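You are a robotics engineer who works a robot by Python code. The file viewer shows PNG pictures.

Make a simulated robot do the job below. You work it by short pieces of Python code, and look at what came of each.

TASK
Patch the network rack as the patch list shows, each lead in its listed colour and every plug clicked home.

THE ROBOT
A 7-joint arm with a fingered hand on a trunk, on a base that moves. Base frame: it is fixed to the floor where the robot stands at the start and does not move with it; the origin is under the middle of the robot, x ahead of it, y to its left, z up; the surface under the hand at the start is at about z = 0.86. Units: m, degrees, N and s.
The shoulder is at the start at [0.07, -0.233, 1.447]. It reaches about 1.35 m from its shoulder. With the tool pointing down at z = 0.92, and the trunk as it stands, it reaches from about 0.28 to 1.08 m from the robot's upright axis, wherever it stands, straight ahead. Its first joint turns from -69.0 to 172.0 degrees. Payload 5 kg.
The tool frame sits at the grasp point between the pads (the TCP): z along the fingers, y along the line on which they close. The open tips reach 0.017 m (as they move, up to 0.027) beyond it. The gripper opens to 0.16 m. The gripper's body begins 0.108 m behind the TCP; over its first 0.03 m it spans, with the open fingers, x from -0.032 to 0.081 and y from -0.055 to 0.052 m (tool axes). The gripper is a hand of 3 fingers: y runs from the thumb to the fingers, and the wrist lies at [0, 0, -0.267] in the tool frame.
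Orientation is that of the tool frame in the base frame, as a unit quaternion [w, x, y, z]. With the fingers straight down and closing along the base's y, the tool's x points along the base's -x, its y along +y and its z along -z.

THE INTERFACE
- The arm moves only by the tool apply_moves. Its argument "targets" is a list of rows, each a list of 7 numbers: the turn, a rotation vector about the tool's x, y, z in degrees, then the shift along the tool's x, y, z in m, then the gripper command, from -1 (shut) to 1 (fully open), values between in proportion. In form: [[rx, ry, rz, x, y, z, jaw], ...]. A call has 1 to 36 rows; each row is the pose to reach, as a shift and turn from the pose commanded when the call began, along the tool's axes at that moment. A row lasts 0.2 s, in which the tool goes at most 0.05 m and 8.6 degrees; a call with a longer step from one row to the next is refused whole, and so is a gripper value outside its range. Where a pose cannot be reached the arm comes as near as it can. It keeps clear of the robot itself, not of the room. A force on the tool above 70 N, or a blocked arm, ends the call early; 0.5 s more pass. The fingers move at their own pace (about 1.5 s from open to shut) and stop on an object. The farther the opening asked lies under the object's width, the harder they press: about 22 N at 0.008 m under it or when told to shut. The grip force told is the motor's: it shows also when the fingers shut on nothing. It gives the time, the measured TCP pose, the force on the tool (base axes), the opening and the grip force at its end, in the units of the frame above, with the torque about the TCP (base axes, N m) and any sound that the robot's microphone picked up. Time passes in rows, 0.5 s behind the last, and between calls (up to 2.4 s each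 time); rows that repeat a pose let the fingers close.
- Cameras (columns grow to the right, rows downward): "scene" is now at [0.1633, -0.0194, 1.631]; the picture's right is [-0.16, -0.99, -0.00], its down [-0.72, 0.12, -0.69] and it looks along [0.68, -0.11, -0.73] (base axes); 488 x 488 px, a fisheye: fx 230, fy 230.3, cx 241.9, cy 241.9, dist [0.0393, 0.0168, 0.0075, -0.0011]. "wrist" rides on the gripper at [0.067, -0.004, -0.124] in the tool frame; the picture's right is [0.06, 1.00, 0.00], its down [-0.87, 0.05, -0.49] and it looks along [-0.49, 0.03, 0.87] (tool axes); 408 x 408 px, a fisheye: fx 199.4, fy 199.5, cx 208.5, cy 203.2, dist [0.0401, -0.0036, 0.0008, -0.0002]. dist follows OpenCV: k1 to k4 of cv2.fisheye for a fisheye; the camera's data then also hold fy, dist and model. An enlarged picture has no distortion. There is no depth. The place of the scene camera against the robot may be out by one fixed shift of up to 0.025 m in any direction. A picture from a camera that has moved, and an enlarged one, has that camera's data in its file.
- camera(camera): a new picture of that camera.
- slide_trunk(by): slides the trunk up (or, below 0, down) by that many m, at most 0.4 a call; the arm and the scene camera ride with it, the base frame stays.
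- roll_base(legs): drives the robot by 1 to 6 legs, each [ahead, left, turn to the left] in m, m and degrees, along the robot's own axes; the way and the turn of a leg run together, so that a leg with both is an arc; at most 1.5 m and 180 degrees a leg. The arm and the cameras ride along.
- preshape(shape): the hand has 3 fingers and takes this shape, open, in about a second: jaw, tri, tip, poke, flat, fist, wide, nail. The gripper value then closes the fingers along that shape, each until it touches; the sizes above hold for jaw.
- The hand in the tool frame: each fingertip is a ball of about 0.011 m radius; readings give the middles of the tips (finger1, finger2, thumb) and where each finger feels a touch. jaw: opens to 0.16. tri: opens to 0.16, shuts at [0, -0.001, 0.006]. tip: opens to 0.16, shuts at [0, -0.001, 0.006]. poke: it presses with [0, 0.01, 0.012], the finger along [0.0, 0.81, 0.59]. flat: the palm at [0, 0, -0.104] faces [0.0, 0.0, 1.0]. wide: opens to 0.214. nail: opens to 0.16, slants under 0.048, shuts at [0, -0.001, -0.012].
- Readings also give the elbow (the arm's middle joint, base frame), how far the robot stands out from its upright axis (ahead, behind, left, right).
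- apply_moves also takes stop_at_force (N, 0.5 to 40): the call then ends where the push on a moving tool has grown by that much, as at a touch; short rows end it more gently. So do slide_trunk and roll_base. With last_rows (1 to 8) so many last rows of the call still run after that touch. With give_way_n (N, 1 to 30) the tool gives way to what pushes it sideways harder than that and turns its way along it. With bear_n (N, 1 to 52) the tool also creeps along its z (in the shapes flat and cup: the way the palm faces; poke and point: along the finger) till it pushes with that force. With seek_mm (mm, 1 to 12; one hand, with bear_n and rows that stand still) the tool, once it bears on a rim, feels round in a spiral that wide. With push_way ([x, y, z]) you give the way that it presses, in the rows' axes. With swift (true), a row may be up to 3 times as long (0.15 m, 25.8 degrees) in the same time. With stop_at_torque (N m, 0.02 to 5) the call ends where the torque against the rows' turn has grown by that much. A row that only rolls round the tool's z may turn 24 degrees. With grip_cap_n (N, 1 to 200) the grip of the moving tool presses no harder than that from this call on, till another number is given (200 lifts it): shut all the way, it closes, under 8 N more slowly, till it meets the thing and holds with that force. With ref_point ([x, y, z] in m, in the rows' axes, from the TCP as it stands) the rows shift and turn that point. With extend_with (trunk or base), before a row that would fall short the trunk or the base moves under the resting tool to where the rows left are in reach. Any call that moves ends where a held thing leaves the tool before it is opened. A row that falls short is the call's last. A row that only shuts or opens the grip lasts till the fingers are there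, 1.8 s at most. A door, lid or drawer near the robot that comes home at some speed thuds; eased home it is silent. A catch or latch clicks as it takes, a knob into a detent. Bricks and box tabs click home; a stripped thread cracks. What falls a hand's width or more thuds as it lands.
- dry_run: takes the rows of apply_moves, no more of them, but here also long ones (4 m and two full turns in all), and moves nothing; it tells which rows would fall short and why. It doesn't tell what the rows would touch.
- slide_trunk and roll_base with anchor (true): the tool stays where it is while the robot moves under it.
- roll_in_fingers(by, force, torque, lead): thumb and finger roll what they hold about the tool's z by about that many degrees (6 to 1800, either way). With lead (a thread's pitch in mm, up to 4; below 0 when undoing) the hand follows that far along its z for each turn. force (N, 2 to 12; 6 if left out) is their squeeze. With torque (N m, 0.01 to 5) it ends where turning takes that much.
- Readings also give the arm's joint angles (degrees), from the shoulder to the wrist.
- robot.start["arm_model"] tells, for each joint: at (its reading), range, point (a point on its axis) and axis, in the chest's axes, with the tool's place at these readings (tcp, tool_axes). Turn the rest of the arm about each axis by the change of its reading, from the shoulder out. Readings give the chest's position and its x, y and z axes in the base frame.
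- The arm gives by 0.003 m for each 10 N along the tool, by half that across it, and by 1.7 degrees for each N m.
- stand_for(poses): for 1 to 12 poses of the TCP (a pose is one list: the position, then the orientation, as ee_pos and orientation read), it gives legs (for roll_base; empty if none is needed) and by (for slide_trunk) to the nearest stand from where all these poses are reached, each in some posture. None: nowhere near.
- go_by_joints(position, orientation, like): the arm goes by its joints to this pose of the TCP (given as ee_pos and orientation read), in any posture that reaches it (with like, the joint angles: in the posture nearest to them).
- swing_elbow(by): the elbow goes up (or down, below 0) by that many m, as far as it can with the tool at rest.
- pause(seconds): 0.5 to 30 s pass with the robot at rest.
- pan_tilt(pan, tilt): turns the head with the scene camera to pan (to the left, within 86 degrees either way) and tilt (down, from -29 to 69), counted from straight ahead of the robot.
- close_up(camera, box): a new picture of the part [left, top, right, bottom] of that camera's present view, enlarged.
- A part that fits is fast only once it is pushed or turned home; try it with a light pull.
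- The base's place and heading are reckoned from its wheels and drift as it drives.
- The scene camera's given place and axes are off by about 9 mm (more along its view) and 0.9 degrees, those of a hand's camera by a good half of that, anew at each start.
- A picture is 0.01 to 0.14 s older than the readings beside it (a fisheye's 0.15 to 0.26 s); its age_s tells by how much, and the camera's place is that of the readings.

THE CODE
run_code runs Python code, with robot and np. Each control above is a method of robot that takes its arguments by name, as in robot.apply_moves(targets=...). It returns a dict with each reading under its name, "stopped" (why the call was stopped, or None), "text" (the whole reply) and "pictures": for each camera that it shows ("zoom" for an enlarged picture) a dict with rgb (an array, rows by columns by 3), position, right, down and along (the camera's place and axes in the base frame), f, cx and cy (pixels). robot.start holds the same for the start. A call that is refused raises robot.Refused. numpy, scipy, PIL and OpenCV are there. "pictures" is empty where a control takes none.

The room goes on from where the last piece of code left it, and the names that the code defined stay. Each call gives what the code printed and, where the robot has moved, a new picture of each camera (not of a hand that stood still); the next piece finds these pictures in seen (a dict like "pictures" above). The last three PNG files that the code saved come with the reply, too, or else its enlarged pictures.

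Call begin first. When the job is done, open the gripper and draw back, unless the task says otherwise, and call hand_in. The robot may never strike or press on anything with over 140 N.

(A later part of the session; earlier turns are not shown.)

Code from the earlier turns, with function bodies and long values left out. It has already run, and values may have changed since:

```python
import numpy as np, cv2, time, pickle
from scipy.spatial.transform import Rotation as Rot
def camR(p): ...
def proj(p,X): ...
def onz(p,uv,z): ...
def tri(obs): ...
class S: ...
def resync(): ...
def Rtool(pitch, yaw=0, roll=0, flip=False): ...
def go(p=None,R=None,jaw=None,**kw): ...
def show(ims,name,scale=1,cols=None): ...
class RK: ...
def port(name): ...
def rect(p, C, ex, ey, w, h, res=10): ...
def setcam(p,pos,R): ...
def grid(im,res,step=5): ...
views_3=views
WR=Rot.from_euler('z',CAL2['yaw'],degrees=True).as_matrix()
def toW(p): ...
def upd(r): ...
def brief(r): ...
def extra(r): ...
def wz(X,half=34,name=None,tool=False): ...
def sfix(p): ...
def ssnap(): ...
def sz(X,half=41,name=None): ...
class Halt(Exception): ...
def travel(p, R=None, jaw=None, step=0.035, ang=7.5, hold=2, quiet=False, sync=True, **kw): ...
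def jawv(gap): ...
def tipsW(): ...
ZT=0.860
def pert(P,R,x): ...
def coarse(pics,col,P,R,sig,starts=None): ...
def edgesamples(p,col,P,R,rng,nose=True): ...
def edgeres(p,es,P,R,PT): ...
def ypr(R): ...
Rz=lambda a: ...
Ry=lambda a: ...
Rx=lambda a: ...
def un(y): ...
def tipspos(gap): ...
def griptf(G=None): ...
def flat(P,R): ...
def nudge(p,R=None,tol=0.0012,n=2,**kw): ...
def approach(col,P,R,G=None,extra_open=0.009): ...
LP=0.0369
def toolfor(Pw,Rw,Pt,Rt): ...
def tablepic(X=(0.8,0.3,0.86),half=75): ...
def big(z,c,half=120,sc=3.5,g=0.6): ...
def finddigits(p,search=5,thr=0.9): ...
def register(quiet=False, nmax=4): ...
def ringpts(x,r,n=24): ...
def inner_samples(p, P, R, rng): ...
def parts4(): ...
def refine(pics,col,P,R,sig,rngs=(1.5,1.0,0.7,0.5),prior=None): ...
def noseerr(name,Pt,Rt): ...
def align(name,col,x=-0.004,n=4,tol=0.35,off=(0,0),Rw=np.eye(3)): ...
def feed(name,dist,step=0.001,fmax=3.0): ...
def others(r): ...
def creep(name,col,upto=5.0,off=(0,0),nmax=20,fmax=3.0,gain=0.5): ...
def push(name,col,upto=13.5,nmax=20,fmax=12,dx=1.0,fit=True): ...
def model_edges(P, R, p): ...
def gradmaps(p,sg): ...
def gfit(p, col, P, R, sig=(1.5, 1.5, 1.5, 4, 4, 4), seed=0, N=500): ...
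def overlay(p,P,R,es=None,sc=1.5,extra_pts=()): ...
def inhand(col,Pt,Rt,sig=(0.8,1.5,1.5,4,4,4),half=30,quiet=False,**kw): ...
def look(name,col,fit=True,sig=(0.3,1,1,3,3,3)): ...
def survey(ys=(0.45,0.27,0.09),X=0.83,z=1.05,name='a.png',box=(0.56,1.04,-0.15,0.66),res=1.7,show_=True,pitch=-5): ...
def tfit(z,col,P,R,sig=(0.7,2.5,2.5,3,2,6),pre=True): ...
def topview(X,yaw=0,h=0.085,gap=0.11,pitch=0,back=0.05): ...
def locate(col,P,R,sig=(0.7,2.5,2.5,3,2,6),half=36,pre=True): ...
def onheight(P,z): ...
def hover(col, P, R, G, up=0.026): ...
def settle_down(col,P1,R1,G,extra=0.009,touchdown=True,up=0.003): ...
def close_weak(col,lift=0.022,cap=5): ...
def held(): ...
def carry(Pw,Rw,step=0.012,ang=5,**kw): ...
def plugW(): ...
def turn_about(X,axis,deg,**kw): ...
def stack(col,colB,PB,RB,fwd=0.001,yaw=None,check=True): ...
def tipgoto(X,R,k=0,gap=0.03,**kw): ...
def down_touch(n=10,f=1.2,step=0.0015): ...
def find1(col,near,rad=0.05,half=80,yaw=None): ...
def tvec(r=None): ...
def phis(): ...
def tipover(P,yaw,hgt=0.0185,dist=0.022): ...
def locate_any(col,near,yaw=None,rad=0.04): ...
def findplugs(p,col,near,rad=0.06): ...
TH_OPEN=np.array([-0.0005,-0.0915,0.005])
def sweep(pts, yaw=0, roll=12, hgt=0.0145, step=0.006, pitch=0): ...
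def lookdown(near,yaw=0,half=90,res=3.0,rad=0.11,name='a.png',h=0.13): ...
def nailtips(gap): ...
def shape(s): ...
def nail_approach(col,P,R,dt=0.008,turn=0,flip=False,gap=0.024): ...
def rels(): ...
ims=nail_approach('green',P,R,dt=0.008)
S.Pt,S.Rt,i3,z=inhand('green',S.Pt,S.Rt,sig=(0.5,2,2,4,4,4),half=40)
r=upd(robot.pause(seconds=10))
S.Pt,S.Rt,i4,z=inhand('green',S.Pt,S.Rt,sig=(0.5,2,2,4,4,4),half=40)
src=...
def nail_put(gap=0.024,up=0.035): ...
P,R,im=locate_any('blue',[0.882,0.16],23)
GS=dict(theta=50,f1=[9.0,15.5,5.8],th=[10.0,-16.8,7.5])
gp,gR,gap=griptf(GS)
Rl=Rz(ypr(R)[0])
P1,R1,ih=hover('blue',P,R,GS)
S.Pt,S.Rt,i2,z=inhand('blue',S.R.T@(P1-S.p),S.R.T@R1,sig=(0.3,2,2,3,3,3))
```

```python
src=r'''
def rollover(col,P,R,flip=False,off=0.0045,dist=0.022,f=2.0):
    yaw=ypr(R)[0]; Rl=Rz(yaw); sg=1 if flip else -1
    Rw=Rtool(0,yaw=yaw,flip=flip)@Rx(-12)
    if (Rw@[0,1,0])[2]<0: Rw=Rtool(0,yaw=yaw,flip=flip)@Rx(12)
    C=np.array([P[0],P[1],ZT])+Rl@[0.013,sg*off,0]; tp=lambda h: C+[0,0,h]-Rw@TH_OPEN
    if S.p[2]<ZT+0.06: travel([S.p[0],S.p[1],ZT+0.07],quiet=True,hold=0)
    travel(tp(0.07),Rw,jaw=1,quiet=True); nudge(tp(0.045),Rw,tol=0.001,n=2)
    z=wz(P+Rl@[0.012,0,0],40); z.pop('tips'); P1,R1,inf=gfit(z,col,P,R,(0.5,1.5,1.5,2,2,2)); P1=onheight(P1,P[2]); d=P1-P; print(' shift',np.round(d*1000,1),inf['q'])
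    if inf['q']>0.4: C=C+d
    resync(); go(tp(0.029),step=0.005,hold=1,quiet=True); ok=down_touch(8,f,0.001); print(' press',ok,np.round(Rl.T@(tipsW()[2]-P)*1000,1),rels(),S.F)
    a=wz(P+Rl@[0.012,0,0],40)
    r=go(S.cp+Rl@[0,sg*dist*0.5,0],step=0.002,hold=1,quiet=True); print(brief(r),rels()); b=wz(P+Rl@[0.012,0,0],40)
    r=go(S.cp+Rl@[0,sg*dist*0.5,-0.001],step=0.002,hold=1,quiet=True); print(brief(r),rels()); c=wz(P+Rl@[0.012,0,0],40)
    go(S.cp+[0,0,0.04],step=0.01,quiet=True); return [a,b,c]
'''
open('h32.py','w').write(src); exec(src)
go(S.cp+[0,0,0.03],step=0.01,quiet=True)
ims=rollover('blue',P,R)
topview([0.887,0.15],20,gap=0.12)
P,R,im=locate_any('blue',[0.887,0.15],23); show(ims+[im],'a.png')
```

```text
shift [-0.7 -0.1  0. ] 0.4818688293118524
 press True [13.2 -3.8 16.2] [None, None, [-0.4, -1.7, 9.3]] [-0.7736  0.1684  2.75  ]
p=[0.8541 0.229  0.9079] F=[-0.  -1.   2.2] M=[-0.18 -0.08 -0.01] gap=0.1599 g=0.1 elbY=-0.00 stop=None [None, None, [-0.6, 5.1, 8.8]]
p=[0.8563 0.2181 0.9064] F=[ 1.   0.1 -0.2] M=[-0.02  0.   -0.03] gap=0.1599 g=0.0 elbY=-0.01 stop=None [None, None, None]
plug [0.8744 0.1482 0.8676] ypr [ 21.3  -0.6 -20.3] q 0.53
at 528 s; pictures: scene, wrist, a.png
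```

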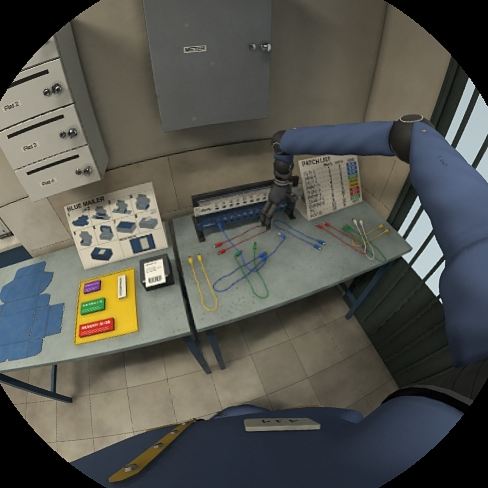

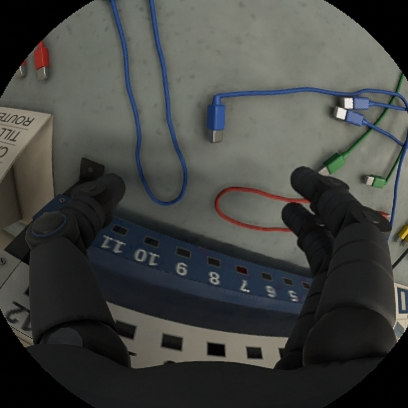

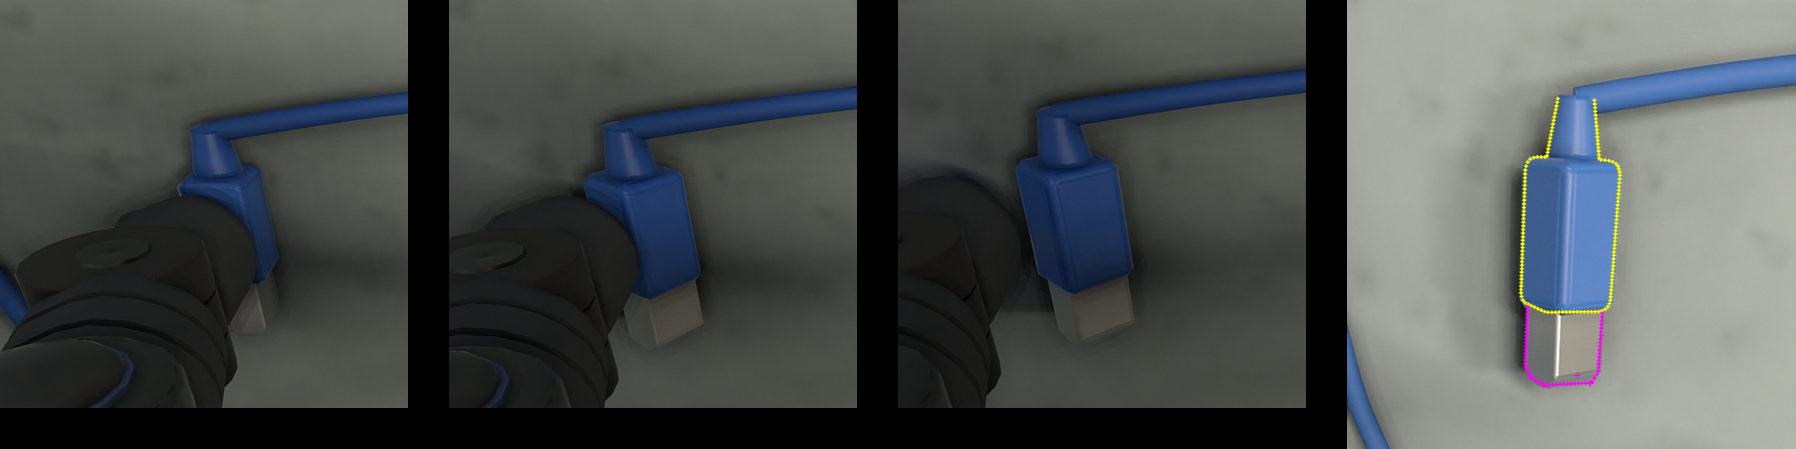

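```python
travel([0.86,0.30,1.06],Rtool(45),jaw=1,quiet=True); register()
za=wz([1.0,0.3,1.06],60)
travel([0.90,0.30,1.16],Rtool(10),jaw=1,quiet=True); register()
zb=wz([1.0,0.3,1.06],60)
ims=[grid(rect(z,[1.0,0.3,1.06],-RK.l,-RK.u,80,140,4)[0],4,10) for z in (za,zb)]
for im in ims:
    for k in range(-7,8): cv2.putText(im,'%.2f'%(1.06-k*0.01),(30,im.shape[0]//2+k*40+4),0,0.4,(255,255,0),1)
show(ims,'a.png')
```

```text
reg n=57 shift [-0.4  0.7  0.8] rot [ 0.11 -0.02 -0.04] sd [0.12 0.1  0.13] rms 0.4
reg n=46 shift [0.2 0.3 1. ] rot [ 0.06 -0.05 -0.06] sd [0.15 0.12 0.1 ] rms 0.5
at 532 s; pictures: scene, wrist, a.png
```

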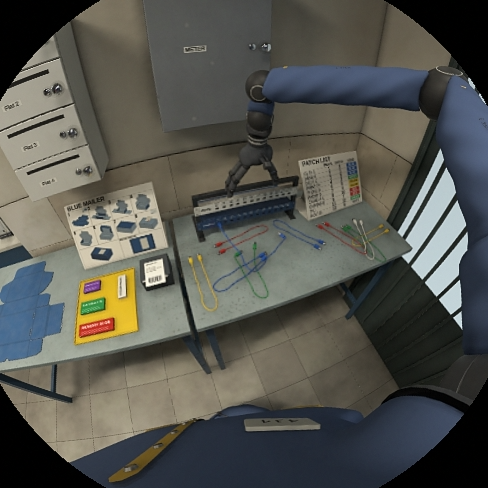

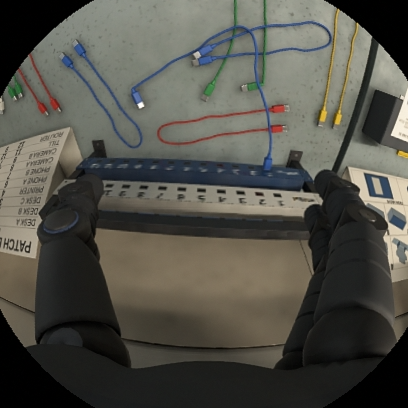

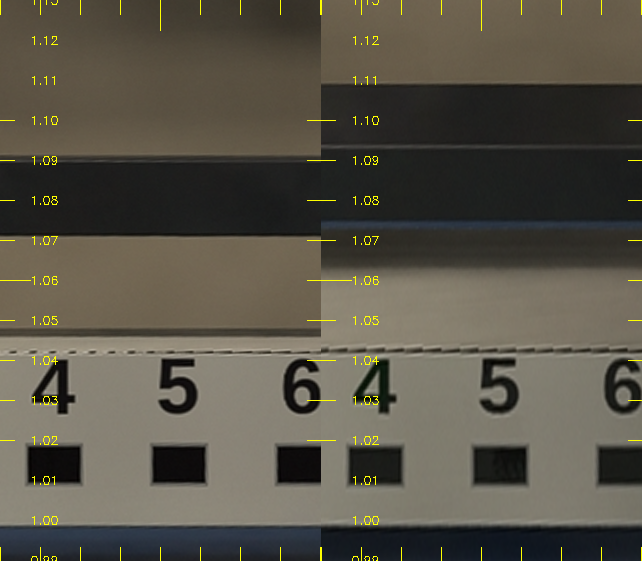

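```python
s0=sfix(robot.start['pictures']['scene']); s1=ssnap()
print('cabinet',tri([(s0,(224,119)),(s1,(265,120))]),tri([(s0,(125,125)),(s1,(161,130))]))
travel([0.88,0.30,1.05],Rtool(0),quiet=True)
topview([0.868,0.295],-22)
P,R,im=locate_any('green',[0.868,0.295],-22)
ims=nail_approach('green',P,R,dt=0.0045,turn=4)
r=go(jaw=-1,hold=3,grip_cap_n=10); print(rels())
r=go(S.cp+[0,0,0.025],step=0.007,hold=2); print(rels())
S.Pt,S.Rt,i3,z=inhand('green',S.Pt,S.Rt,sig=(0.5,2,2,4,4,4),half=40)
show([ims[1],i3],'a.png')
```

```text
cabinet (array([1.0626, 0.1833, 1.3696]), [0.003982673171134359, 0.003982673171134391]) (array([1.0077, 0.5747, 1.3929]), [0.005490217506098124, 0.005490217506098106])
plug [0.8576 0.3022 0.8646] ypr [-25.4   0.7   1.8] q 0.61
plug [0.8557 0.3029 0.867 ] ypr [-25.    2.2   0.9] q 0.54 n 206
 mend [0.  0.7 0. ] q 0.61
 down True p=[0.8636 0.3004 0.8578] F=[-0.8 -0.1  4.2] M=[-0.    0.01 -0.06] gap=0.0243 g=0.0 elbY=0.06 stop=None ['touch: [[0.0146, 0.0188, -0.0025], [-0.0164, 0.0203, -0.0016], [-0.0002, -0.025, -0.0018]]'] [ 9.7  9.6 11.3]
plug W [0.8579 0.3024 0.8671] ypr [-25.1   2.1  -0.4] q 0.60 n 199 
 tips in plug [[-10.6, 22.5, 2.3], [19.3, 22.9, 3.4], [7.7, -24.0, 4.3]]
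p=[0.8619 0.3003 0.8585] F=[-0.   0.7  4.2] M=[-0.01  0.02  0.04] gap=0.0096 g=8.3 elbY=0.06 stop=None ['touch: [[0.0138, 0.0061, -0.006], [-0.0139, 0.0151, -0.0026], [0.0001, -0.0136, -0.0071]]']
[[-1.8, -4.3, 6.1], [1.4, -0.4, 9.0], [0.8, 4.8, 5.7]]
p=[0.8636 0.3005 0.8844] F=[-0.1  0.4 -0.3] M=[0.03 0.01 0.  ] gap=0.0078 g=10.3 elbY=0.05 stop=None ['touch: [[0.0138, 0.0027, -0.0086], [-0.0147, 0.006, -0.0133], [-0.0004, -0.0073, -0.0128]]']
[[-1.1, -8.1, 3.7], [0.6, -8.9, -1.6], [-0.7, 9.6, 1.3]]
plug W [0.8578 0.3025 0.8939] ypr [-23.6   0.9  -3.5] q 0.55 n 119 
 tips in plug [[-9.2, 10.5, 3.3], [20.8, 15.8, 3.5], [6.5, -16.6, 3.7]]
at 547 s; pictures: scene, wrist, a.png
```

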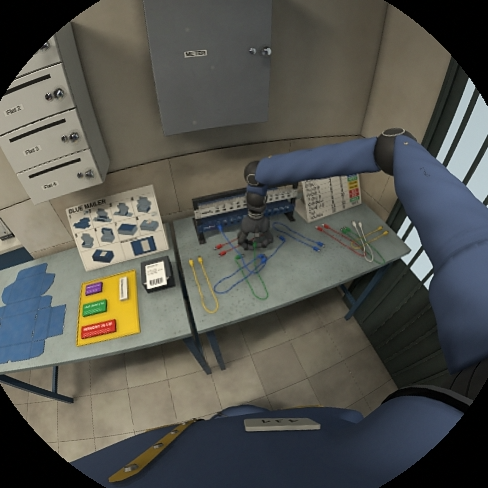

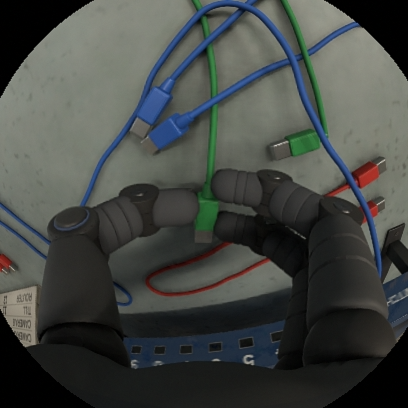

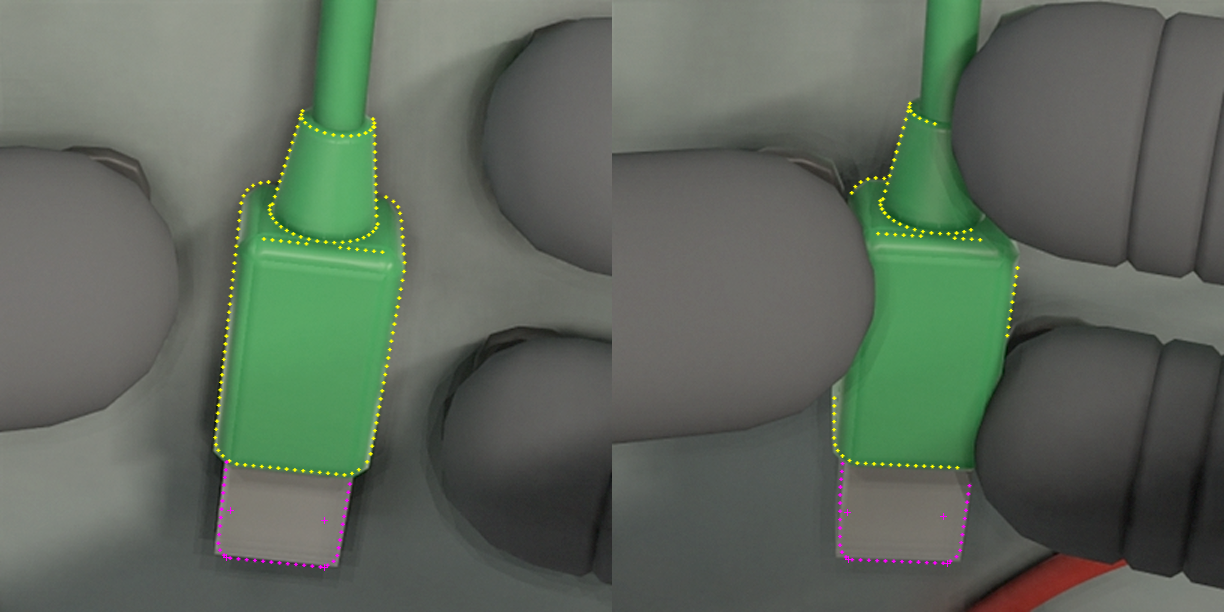

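```python
ca=sz([1.05,0.18,1.37],30); cb=sz([1.03,0.57,1.39],30)
g=views_3[6]['full']; gW=setcam(g,toW(g['position']),WR.T@camR(g))
show([ca,cb,cv2.resize(g['rgb'],None,fx=2,fy=2),cv2.resize(robot.start['pictures']['scene']['rgb'][40:200,90:270],None,fx=4,fy=4,interpolation=cv2.INTER_CUBIC)],'a.png',1,2)
print(ca['position'],s0['position'],gW['position'])
```

```text
[0.2409 0.568  1.6449] [0.1915 0.0212 1.631 ] [0.6662 0.2824 1.0546]
at 547 s; pictures: a.png
```

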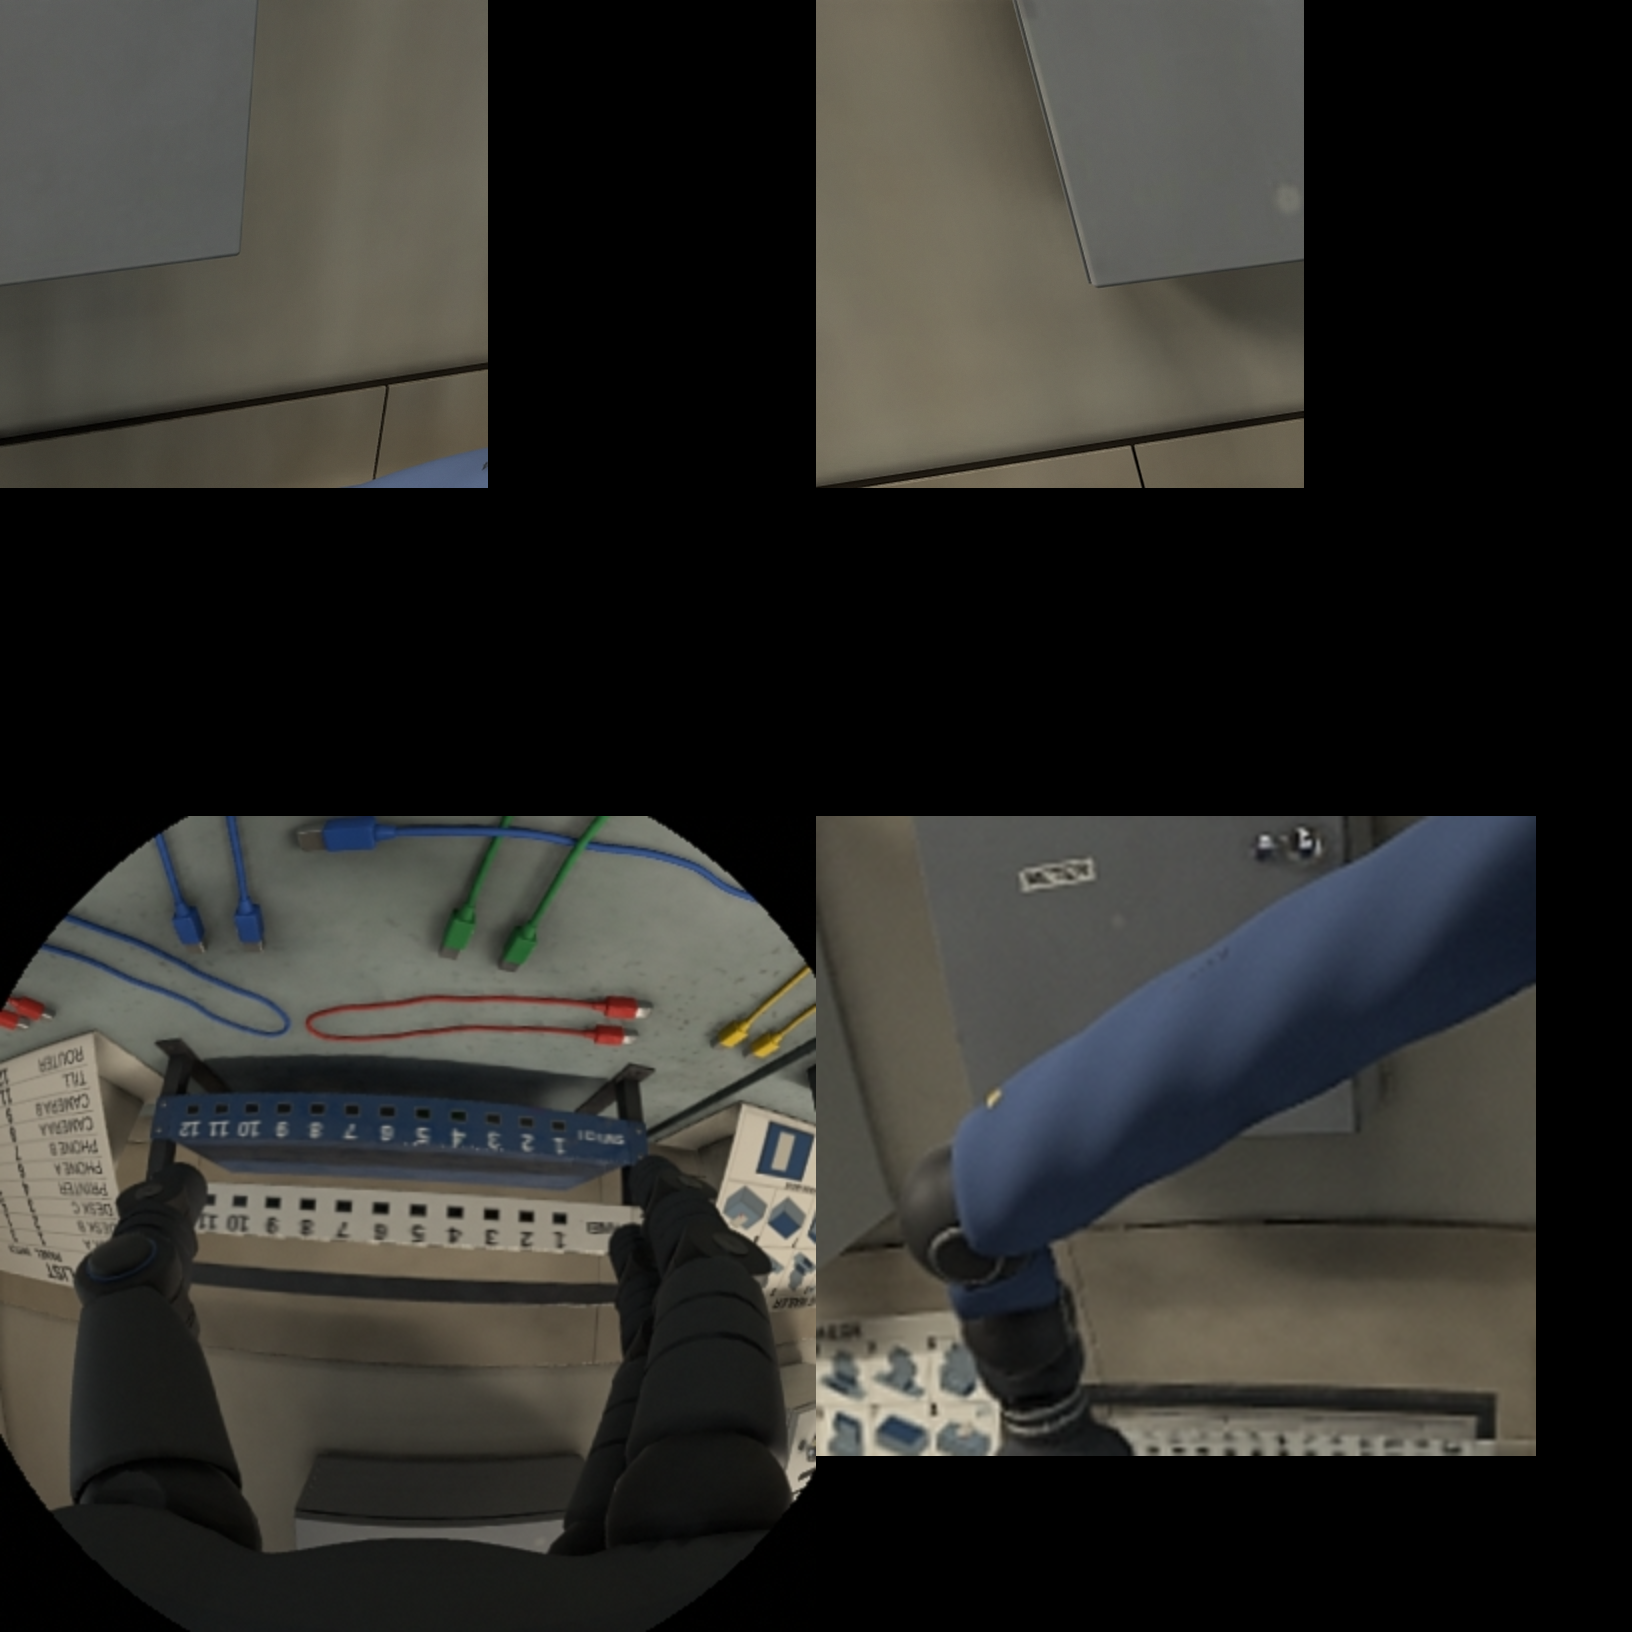

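```python
o1=(ca,(239,253)); o2=(s0,(90+(1356-816)/4,40+(1132-816)/4)); o3=(gW,(295/2,(1517-816)/2))
print(tri([o1,o2]),tri([o1,o3]),tri([o1,o2,o3]))
Xc=tri([o1,o2,o3])[0]; print('wall',onz(gW,(320/2,(1455-816)/2),Xc[2]),'left corner',onz(cb,(1095-816,286),Xc[2]))
am=robot.start['arm_model']
def fk(q,r=None):
    r=r or S.r; pts=np.array(am['point']); axs=np.array(am['axis']); T=np.eye(3); t=np.zeros(3); out=[]
    for i in range(7):
        out.append(T@pts[i]+t); Q=Rot.from_rotvec(axs[i]/np.linalg.norm(axs[i])*np.radians(q[i]-am['at'][i])).as_matrix(); t=T@(pts[i]-Q@pts[i])+t; T=T@Q
    out.append(T@np.array(am['tcp'])+t); A=np.array(r['chest axes']).T
    return np.array([toW(np.array(r['chest position'])+A@o) for o in out])
print(fk(S.r['joint angles']),S.p,S.r['joint angles'])
```

```text
(array([1.0497, 0.1768, 1.3774]), [0.00022105798798797229, 0.00022105798798757224]) (array([1.0791, 0.169 , 1.3671]), [0.005873146711073356, 0.005873146711073442]) (array([1.0743, 0.1742, 1.368 ]), [0.008688467606709029, 0.007367124545436665, 0.005883756656539794])
wall [1.2559 0.1738 1.368 ] left corner [1.0697 0.5663 1.368 ]
[[0.126  0.4618 1.4611]
 [0.1105 0.3753 1.4609]
 [0.242  0.2698 1.4584]
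 [0.5695 0.0504 1.4359]
 [0.856  0.3047 1.2497]
 [0.8572 0.3039 1.1555]
 [0.8575 0.3037 1.1005]
 [0.8585 0.3032 0.8887]] [0.8636 0.3005 0.8844] [89.1, 28.6, -115.8, 86.0, -63.8, 0.6, 68.8]
at 547 s; pictures: none, as the robot has not moved
```

```python
Pw,Rw=plugW()
carry([0.87,0.31,0.94],Rz(-15),step=0.012)
carry(port('P4')+[-LP-0.05,0,0],np.eye(3),step=0.012); print(brief(S.r),extra(S.r))
J=fk(S.r['joint angles']); print(J[4:],S.p)
z=sz(J[4],45); im=z['rgb'].copy()
for X,rr in ((J[4],0.06),(J[5],0.05)):
    u,v=proj(z,X); cv2.circle(im,(int(u),int(v)),int(z['f']*rr/((X-z['position'])@z['along'])),(255,255,0),1)
register(); S.Pt,S.Rt,i3,z=inhand('green',S.Pt,S.Rt,sig=(0.3,1,1,3,3,3),half=40)
show([im,i3,sz([0.85,0.33,0.9],60)],'a.png')
```

```text
p=[0.9171 0.3287 1.0039] F=[-0.5  0.3 -0.3] M=[-0.01 -0.01 -0.01] gap=0.0077 g=9.5 elbY=0.07 stop=None ['touch: [[0.0142, 0.0034, -0.0085], [-0.0151, 0.0062, -0.0134], [-0.0017, -0.0067, -0.0123]]']
[[0.8916 0.3213 1.3662]
 [0.9067 0.3156 1.2734]
 [0.9081 0.3189 1.2185]
 [0.9134 0.3315 1.0072]] [0.9171 0.3287 1.0039]
reg n=16 shift [ 0.2  1.2 -0.5] rot [ 0.15 -0.01  0.09] sd [0.1  0.07 0.13] rms 0.6
plug W [0.911  0.3288 1.0126] ypr [-0.7 -0.7 -2.3] q 0.58 n 115 
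 tips in plug [[-9.4, 10.2, 3.9], [20.6, 15.9, 4.1], [6.6, -16.7, 3.0]]
at 551 s; pictures: scene, wrist, a.png
```

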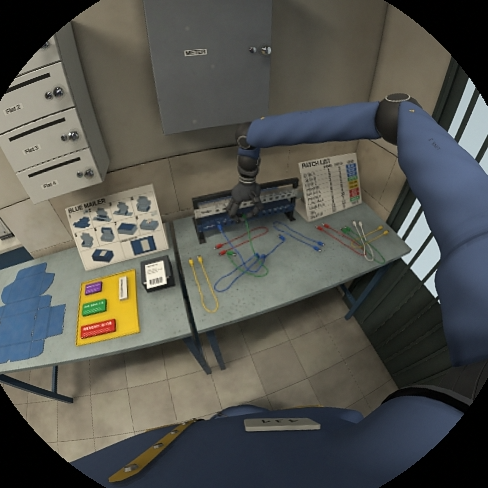

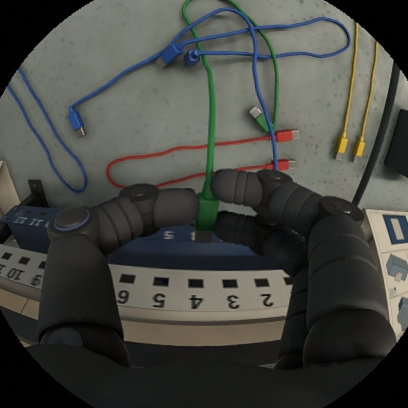

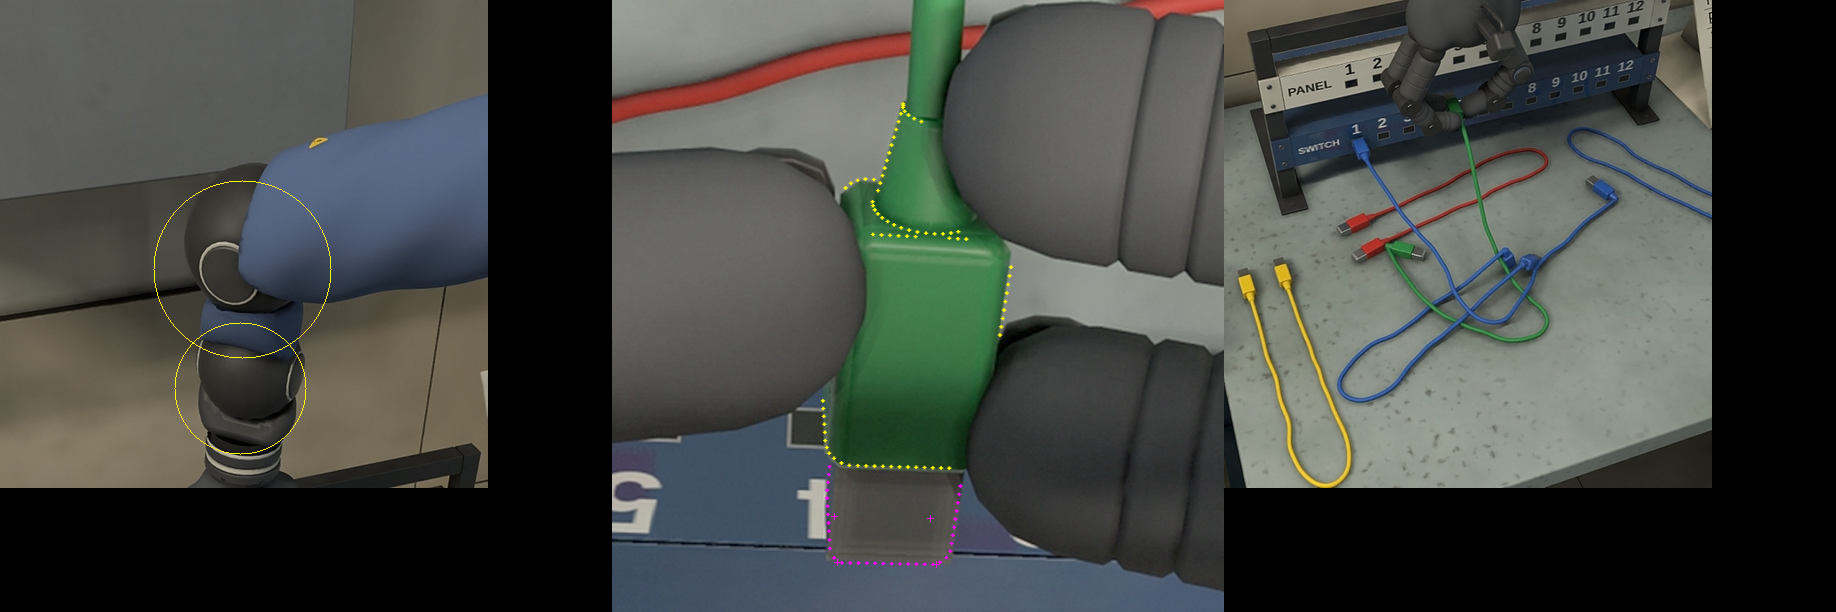

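```python
src=r'''
def look(name,col,fit=True,sig=(0.3,1,1,3,3,3),half=None):
    register(quiet=True,nmax=3)
    if fit: S.Pt,S.Rt,S.im,S.z=inhand(col,S.Pt,S.Rt,quiet=True,sig=sig,half=half or (40 if S.r['shape']=='nail' else 30))
    return noseerr(name,S.Pt,S.Rt)
def lineup(name,col,x=-3.0,off=(0,0),tol=0.45,n=7,Rw=np.eye(3),sig=(0.2,0.7,0.7,1.5,1.5,1.5),fit=True):
    want=np.array([x,off[0],off[1]]); e=look(name,col,sig=sig,fit=fit)
    for i in range(n):
        d=e-want; a=ypr(Rw.T@S.R@S.Rt); print('  line',np.round(e,1),a,'F',np.round(S.F,1),'reg',S.reg['n'],'q %.2f'%S.fit['q'])
        if np.abs(d[1:]).max()<tol and abs(d[0])<1.2 and np.abs(a).max()<2: return True
        if np.linalg.norm(d)>4 or np.abs(a).max()>=2:
            back=0.003 if d[0]<-8 else 0
            p,R=toolfor(port(name)+want/1000-Rw@[LP+back,0,0],Rw,S.Pt,S.Rt); resync(); r=go(p,R,step=0.008,ang=3,hold=2,quiet=True)
        else: r=go(S.cp-d*[0.7,0.55,0.55]/1000,hold=2,quiet=True)
        if r['stopped']: raise Halt(r['stopped'])
        e=look(name,col,sig=sig,fit=fit)
    print('  line',np.round(e,1)); return False
def portview(name,half=20,sc=1.5):
    z=wz(port(name)+[-0.004,0,0],half); q=dict(z); Pw,Rw=plugW()
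    return overlay(q,Pw,Rw,sc=sc,extra_pts=[port(name)+[0,a*0.00665,b*0.00465] for a in(-1,1) for b in(-1,1)])
'''
open('h33.py','w').write(src); exec(src)
lineup('P4','green',x=-2.5)
show([portview('P4'),cv2.resize(sz(port('P4')+[-0.015,0,0],14)['rgb'],None,fx=1.25,fy=1.25)],'a.png')
```

```text
line [-52.    1.8  -1.2] [-0.7 -0.2 -2.5] F [-0.5  0.3 -0.3] reg 16 q 0.57
  line [-5.6 -0.   0.8] [0.2 0.1 1.4] F [ 0.1  0.1 -0.7] reg 14 q 0.55
  line [-3.2  1.2  1.2] [ 0.1 -0.9  0.5] F [-0.5  0.6 -0.5] reg 15 q 0.59
  line [-3.7 -0.3  0.5] [-0.1 -0.7  1.6] F [ 0.2 -0.2 -0.5] reg 15 q 0.58
  line [-1.5  0.6  0.1] [ 0.1 -0.7  0.9] F [ 0.1  0.5 -0.4] reg 14 q 0.61
  line [-2.8  0.   0.5] [ 0.1 -0.8  0.9] F [-0.4 -0.  -0.3] reg 15 q 0.59
  line [-2.7 -0.   0.5] [ 0.  -0.7  0.8] F [-0.1  0.2 -0.4] reg 15 q 0.58
  line [-2.2 -0.  -0.4]
at 557 s; pictures: scene, wrist, a.png
```

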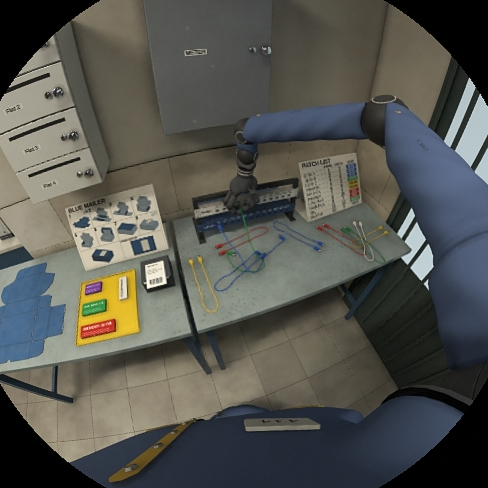

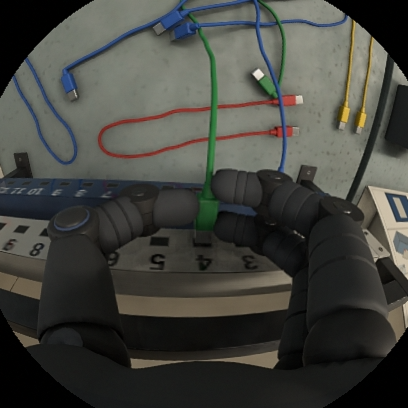

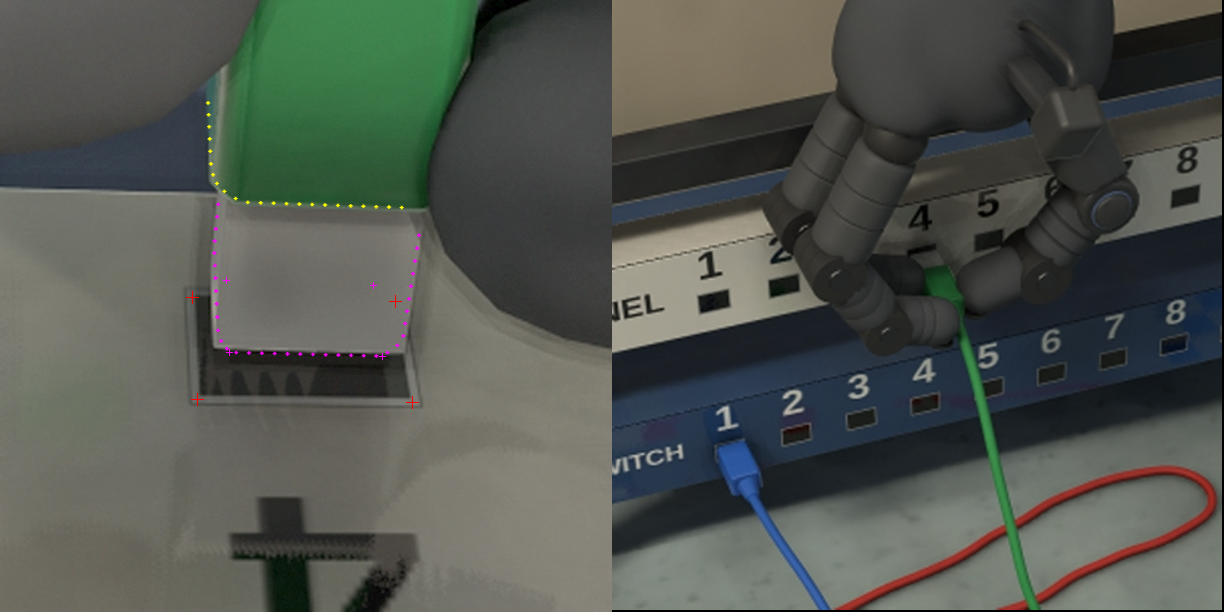

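```python
src=r'''
def feed(name,col,upto,fmax=5.0,nmax=14,dx=1.0,kf=0.25,off=(0,0),fit=False,ka=0.0):
    e=look(name,col,fit=fit); snap_=False
    for i in range(nmax):
        contact=np.linalg.norm(S.F)>1.0 or e[0]>0.5
        if contact:
            lat=np.clip(kf*np.where(np.abs(S.F[1:])>0.5,S.F[1:],0),-0.7,0.7)
            if ka: a=ypr(S.R@S.Rt); lat=lat+np.clip(ka*np.array([a[0],-a[1]]),-0.4,0.4)
        else: lat=-0.4*(e[1:]-np.array(off))
        r=go(S.cp+np.r_[dx,lat]/1000,hold=2,quiet=True); e=look(name,col,fit=fit,sig=(0.3,1,1,3,3,3))
        print('  nose',np.round(e,1),ypr(S.R@S.Rt),'F',np.round(S.F,1),'g',r['gripper_force'],others(r))
        if any('heard' in l for l in others(r)): return 'snap'
        if r['stopped']: return 'stopped'
        if e[0]>=upto: return 'deep'
        if -S.F[0]>fmax: return 'force'
    return 'n'
'''
open('h34.py','w').write(src); exec(src)
print(feed('P4','green',upto=5.0,fmax=5)); print(rels())
e=look('P4','green'); print(e)
show([portview('P4'),cv2.resize(sz(port('P4')+[-0.015,0,0],14)['rgb'],None,fx=1.25,fy=1.25)],'a.png')
```

```text
nose [ 0.2 -0.6  1.1] [ 0.  -0.7  0.7] F [-0.4  0.3  0.2] g 10.5 []
  nose [ 0.8  0.4 -0.7] [ 0.  -0.6  0.8] F [-0.1  0.4 -0.4] g 9.8 []
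  nose [ 0.9 -0.5 -0.4] [ 0.  -0.6  0.7] F [-0.5  0.2 -1.2] g 9.9 []
  nose [ 1.8 -0.6 -0.9] [-0.  -0.8  0.7] F [-2.7  0.5  0.3] g 10.4 []
  nose [ 2.3 -0.5 -1.3] [ 0.1 -0.7  0.7] F [-3.9  0.9  0.7] g 10.3 []
  nose [ 2.6 -0.5 -1.1] [ 0.1 -0.7  0.7] F [-4.3  0.5  0.2] g 9.7 []
  nose [ 3.6 -0.2 -1. ] [ 0.  -0.7  0.7] F [-5.7 -0.4  0.3] g 10.1 []
force
[[-1.2, -8.2, 4.6], [0.1, -8.5, -1.2], [-2.6, 9.7, 5.3]]
[ 3.4046 -0.0848 -1.4548]
at 564 s; pictures: scene, wrist, a.png
```

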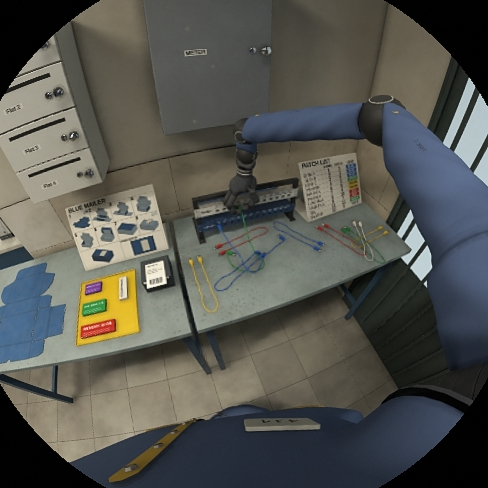

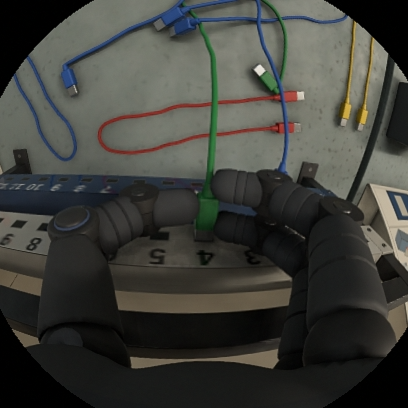

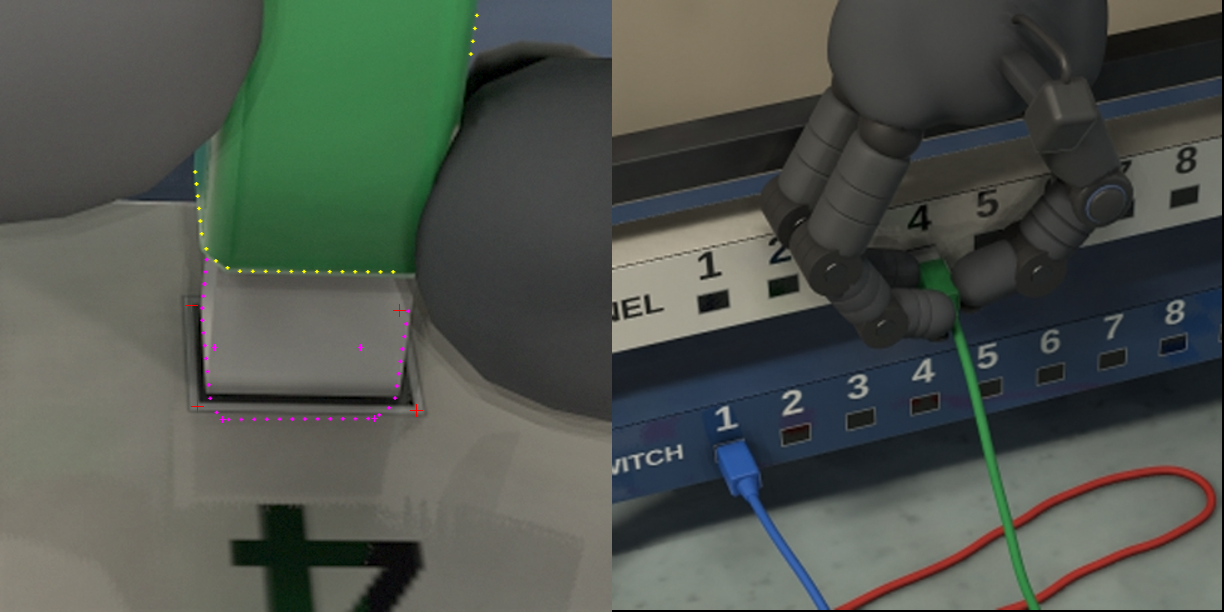

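```python
import glob,os,re
fs=sorted(glob.glob('h*.py'),key=lambda s:int(re.findall(r'\d+',s)[0]))
print([(f,os.path.getsize(f)) for f in fs])
import ast
last={}
for f in fs:
    src=open(f).read()
    try:
        t=ast.parse(src)
    except Exception as e:
        print(f,e); continue
    for n in t.body:
        if isinstance(n,(ast.FunctionDef,ast.ClassDef)):
            last[n.name]=(f,ast.get_source_segment(src,n))
print([(k,v[0],len(v[1])) for k,v in last.items()])
```

```text
[('h1.py', 2143), ('h2.py', 3499), ('h3.py', 631), ('h4.py', 981), ('h5.py', 1377), ('h6.py', 982), ('h7.py', 1813), ('h8.py', 3269), ('h9.py', 521), ('h10.py', 7761), ('h11.py', 1610), ('h12.py', 913), ('h13.py', 1188), ('h14.py', 147), ('h15.py', 339), ('h16.py', 6907), ('h17.py', 1127), ('h18.py', 936), ('h19.py', 700), ('h20.py', 5361), ('h21.py', 560), ('h22.py', 407), ('h23.py', 3243), ('h24.py', 198), ('h25.py', 1133), ('h26.py', 280), ('h27.py', 685), ('h28.py', 2115), ('h29.py', 1187), ('h30.py', 1337), ('h31.py', 241), ('h32.py', 1128), ('h33.py', 1307), ('h34.py', 839)]
[('q2R', 'h1.py', 67), ('R2q', 'h1.py', 76), ('camR', 'h1.py', 111), ('ray_c', 'h1.py', 469), ('ray', 'h1.py', 72), ('proj_c', 'h1.py', 400), ('proj', 'h1.py', 135), ('onz', 'h1.py', 60), ('onplane', 'h1.py', 88), ('tri', 'h1.py', 244), ('zoom', 'h1.py', 182), ('S', 'h2.py', 13), ('upd', 'h8.py', 482), ('resync', 'h2.py', 50), ('Rtool', 'h2.py', 393), ('mkrows', 'h2.py', 549), ('torows', 'h2.py', 139), ('brief', 'h8.py', 172), ('extra', 'h8.py', 348), ('path', 'h2.py', 616), ('go', 'h2.py', 97), ('dry', 'h2.py', 142), ('snap', 'h2.py', 148), ('pzoom', 'h2.py', 284), ('show', 'h2.py', 496), ('err', 'h3.py', 86), ('fine', 'h3.py', 480), ('mv', 'h3.py', 61), ('RK', 'h4.py', 14), ('setrack', 'h4.py', 259), ('port', 'h4.py',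 104), ('rect', 'h4.py', 531), ('porttpl', 'h5.py', 396), ('subpix', 'h5.py', 268), ('findports', 'h5.py', 676), ('setcam', 'h6.py', 154), ('fix', 'h8.py', 122), ('intool', 'h10.py', 66), ('wsnap', 'h6.py', 38), ('wz', 'h8.py', 277), ('wtiles', 'h7.py', 69), ('ortho', 'h7.py', 1623), ('wquad', 'h7.py', 108), ('toW', 'h8.py', 46), ('toB', 'h8.py', 42), ('sfix', 'h8.py', 88), ('ssnap', 'h8.py', 50), ('sz', 'h8.py', 200), ('Halt', 'h8.py', 27), ('travel', 'h8.py', 915), ('jawv', 'h8.py', 53), ('tipsW', 'h8.py', 36), ('gripR', 'h9.py', 519), ('parts', 'h10.py', 728), ('cscore', 'h10.py', 379), ('handcaps', 'h10.py', 446), ('handmask', 'h10.py', 413), ('hulls', 'h10.py', 200), ('rmask', 'h10.py', 352), ('pert', 'h10.py', 146), ('coarse', 'h10.py', 1011), ('edgesamples', 'h10.py', 1915), ('edgeres', 'h10.py', 262), ('refine', 'h16.py', 986), ('overlay', 'h20.py', 664), ('ypr', 'h10.py', 78), ('findplugs', 'h28.py', 1067), ('locate', 'h23.py', 250), ('tipspos', 'h11.py', 115), ('griptf', 'h12.py', 448), ('flat', 'h12.py', 66), ('nudge', 'h12.py', 339), ('inhand', 'h21.py', 370), ('approach', 'h13.py', 715), ('toolfor', 'h14.py', 67), ('tablepic', 'h14.py', 67), ('survey', 'h22.py', 405), ('finddigits', 'h16.py', 769), ('register', 'h16.py', 2156), ('ringpts', 'h16.py', 104), ('inner_samples', 'h16.py', 1337), ('parts4', 'h16.py', 52), ('noseerr', 'h16.py', 78), ('align', 'h17.py', 734), ('feed', 'h34.py', 837), ('look', 'h33.py', 247), ('others', 'h18.py', 72), ('creep', 'h18.py', 659), ('push', 'h19.py', 698), ('model_edges', 'h20.py', 2088), ('gradmaps', 'h20.py', 229), ('gfit', 'h20.py', 2375), ('tfit', 'h23.py', 271), ('topview', 'h23.py', 246), ('onheight', 'h23.py', 73), ('hover', 'h23.py', 591), ('settle_down', 'h23.py', 1057), ('close_weak', 'h23.py', 302), ('held', 'h23.py',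 151), ('carry', 'h23.py', 126), ('plugW', 'h23.py', 41), ('turn_about', 'h24.py', 141), ('stack', 'h25.py', 1131), ('tipgoto', 'h26.py', 116), ('down_touch', 'h26.py', 161), ('find1', 'h27.py', 273), ('tvec', 'h27.py', 176), ('phis', 'h27.py', 232), ('tipover', 'h28.py', 461), ('locate_any', 'h28.py', 583), ('sweep', 'h29.py', 778), ('lookdown', 'h29.py', 364), ('nailtips', 'h30.py', 119), ('shape', 'h30.py', 75), ('nail_approach', 'h30.py', 1023), ('rels', 'h30.py', 115), ('nail_put', 'h31.py', 239), ('rollover', 'h32.py', 1126), ('lineup', 'h33.py', 846), ('portview', 'h33.py', 210)]
at 564 s; pictures: none, as the robot has not moved
```

```python
print(S.r['text'])
sc=robot.camera(camera='scene')['pictures']['scene']['rgb']; wr=robot.camera(camera='wrist')['pictures']['wrist']['rgb']
e=look('P4','green'); print(e, ypr(S.R@S.Rt))
show([cv2.resize(sc,None,fx=1.5,fy=1.5),cv2.resize(wr,(732,732)),cv2.resize(portview('P4',sc=1.5),(732,732)),cv2.resize(sz(port('P4'),60)['rgb'],(732,732))],'a.png',1,2)
```

```text
clock: 564.0
ee_pos: [0.9973, 0.066, 1.0033]
orientation: [0.017, 0.109, 0.993, 0.05]
force: [-6.5, 1.0, 0.3]
mean force: [-5.6, 1.18, 0.28]
moment: [0.0, -0.09, -0.03]
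finger_gap: 0.0077
gripper_force: 10.1
shape: nail
fingertips: [[0.0149, 0.0108, -0.0123], [-0.0148, 0.0146, -0.0119], [0.0003, -0.0169, -0.0141]]
touch: [[0.0137, 0.0026, -0.0077], [-0.0147, 0.0061, -0.0131], [-0.0023, -0.0072, -0.0088]]
joint angles: [96.5, 22.7, -115.3, 73.3, -64.8, 15.7, 39.4]
elbow: [0.5788, -0.0495, 1.5022]
joints allow a turn about the tool's z of: [140.0, -230.0]
trunk travel left (down, up): [-0.848, 0.092]
robot x, y, heading: [0.2209, 0.584, -25.7]
stands out: [0.987, 0.28, 0.28, 0.524]
chest position: [0.2255, 0.579, 1.4587]
chest axes: [[0.901, -0.4339, -0.0051], [0.4339, 0.901, 0.0033], [0.0031, -0.0052, 1.0]]
head pan, tilt: [-9.3, 46.0]
stops so far: 1
[ 3.3768 -0.1183 -1.4435] [ 0.4 -0.1 -1.6]
at 564 s; pictures: a.png
```

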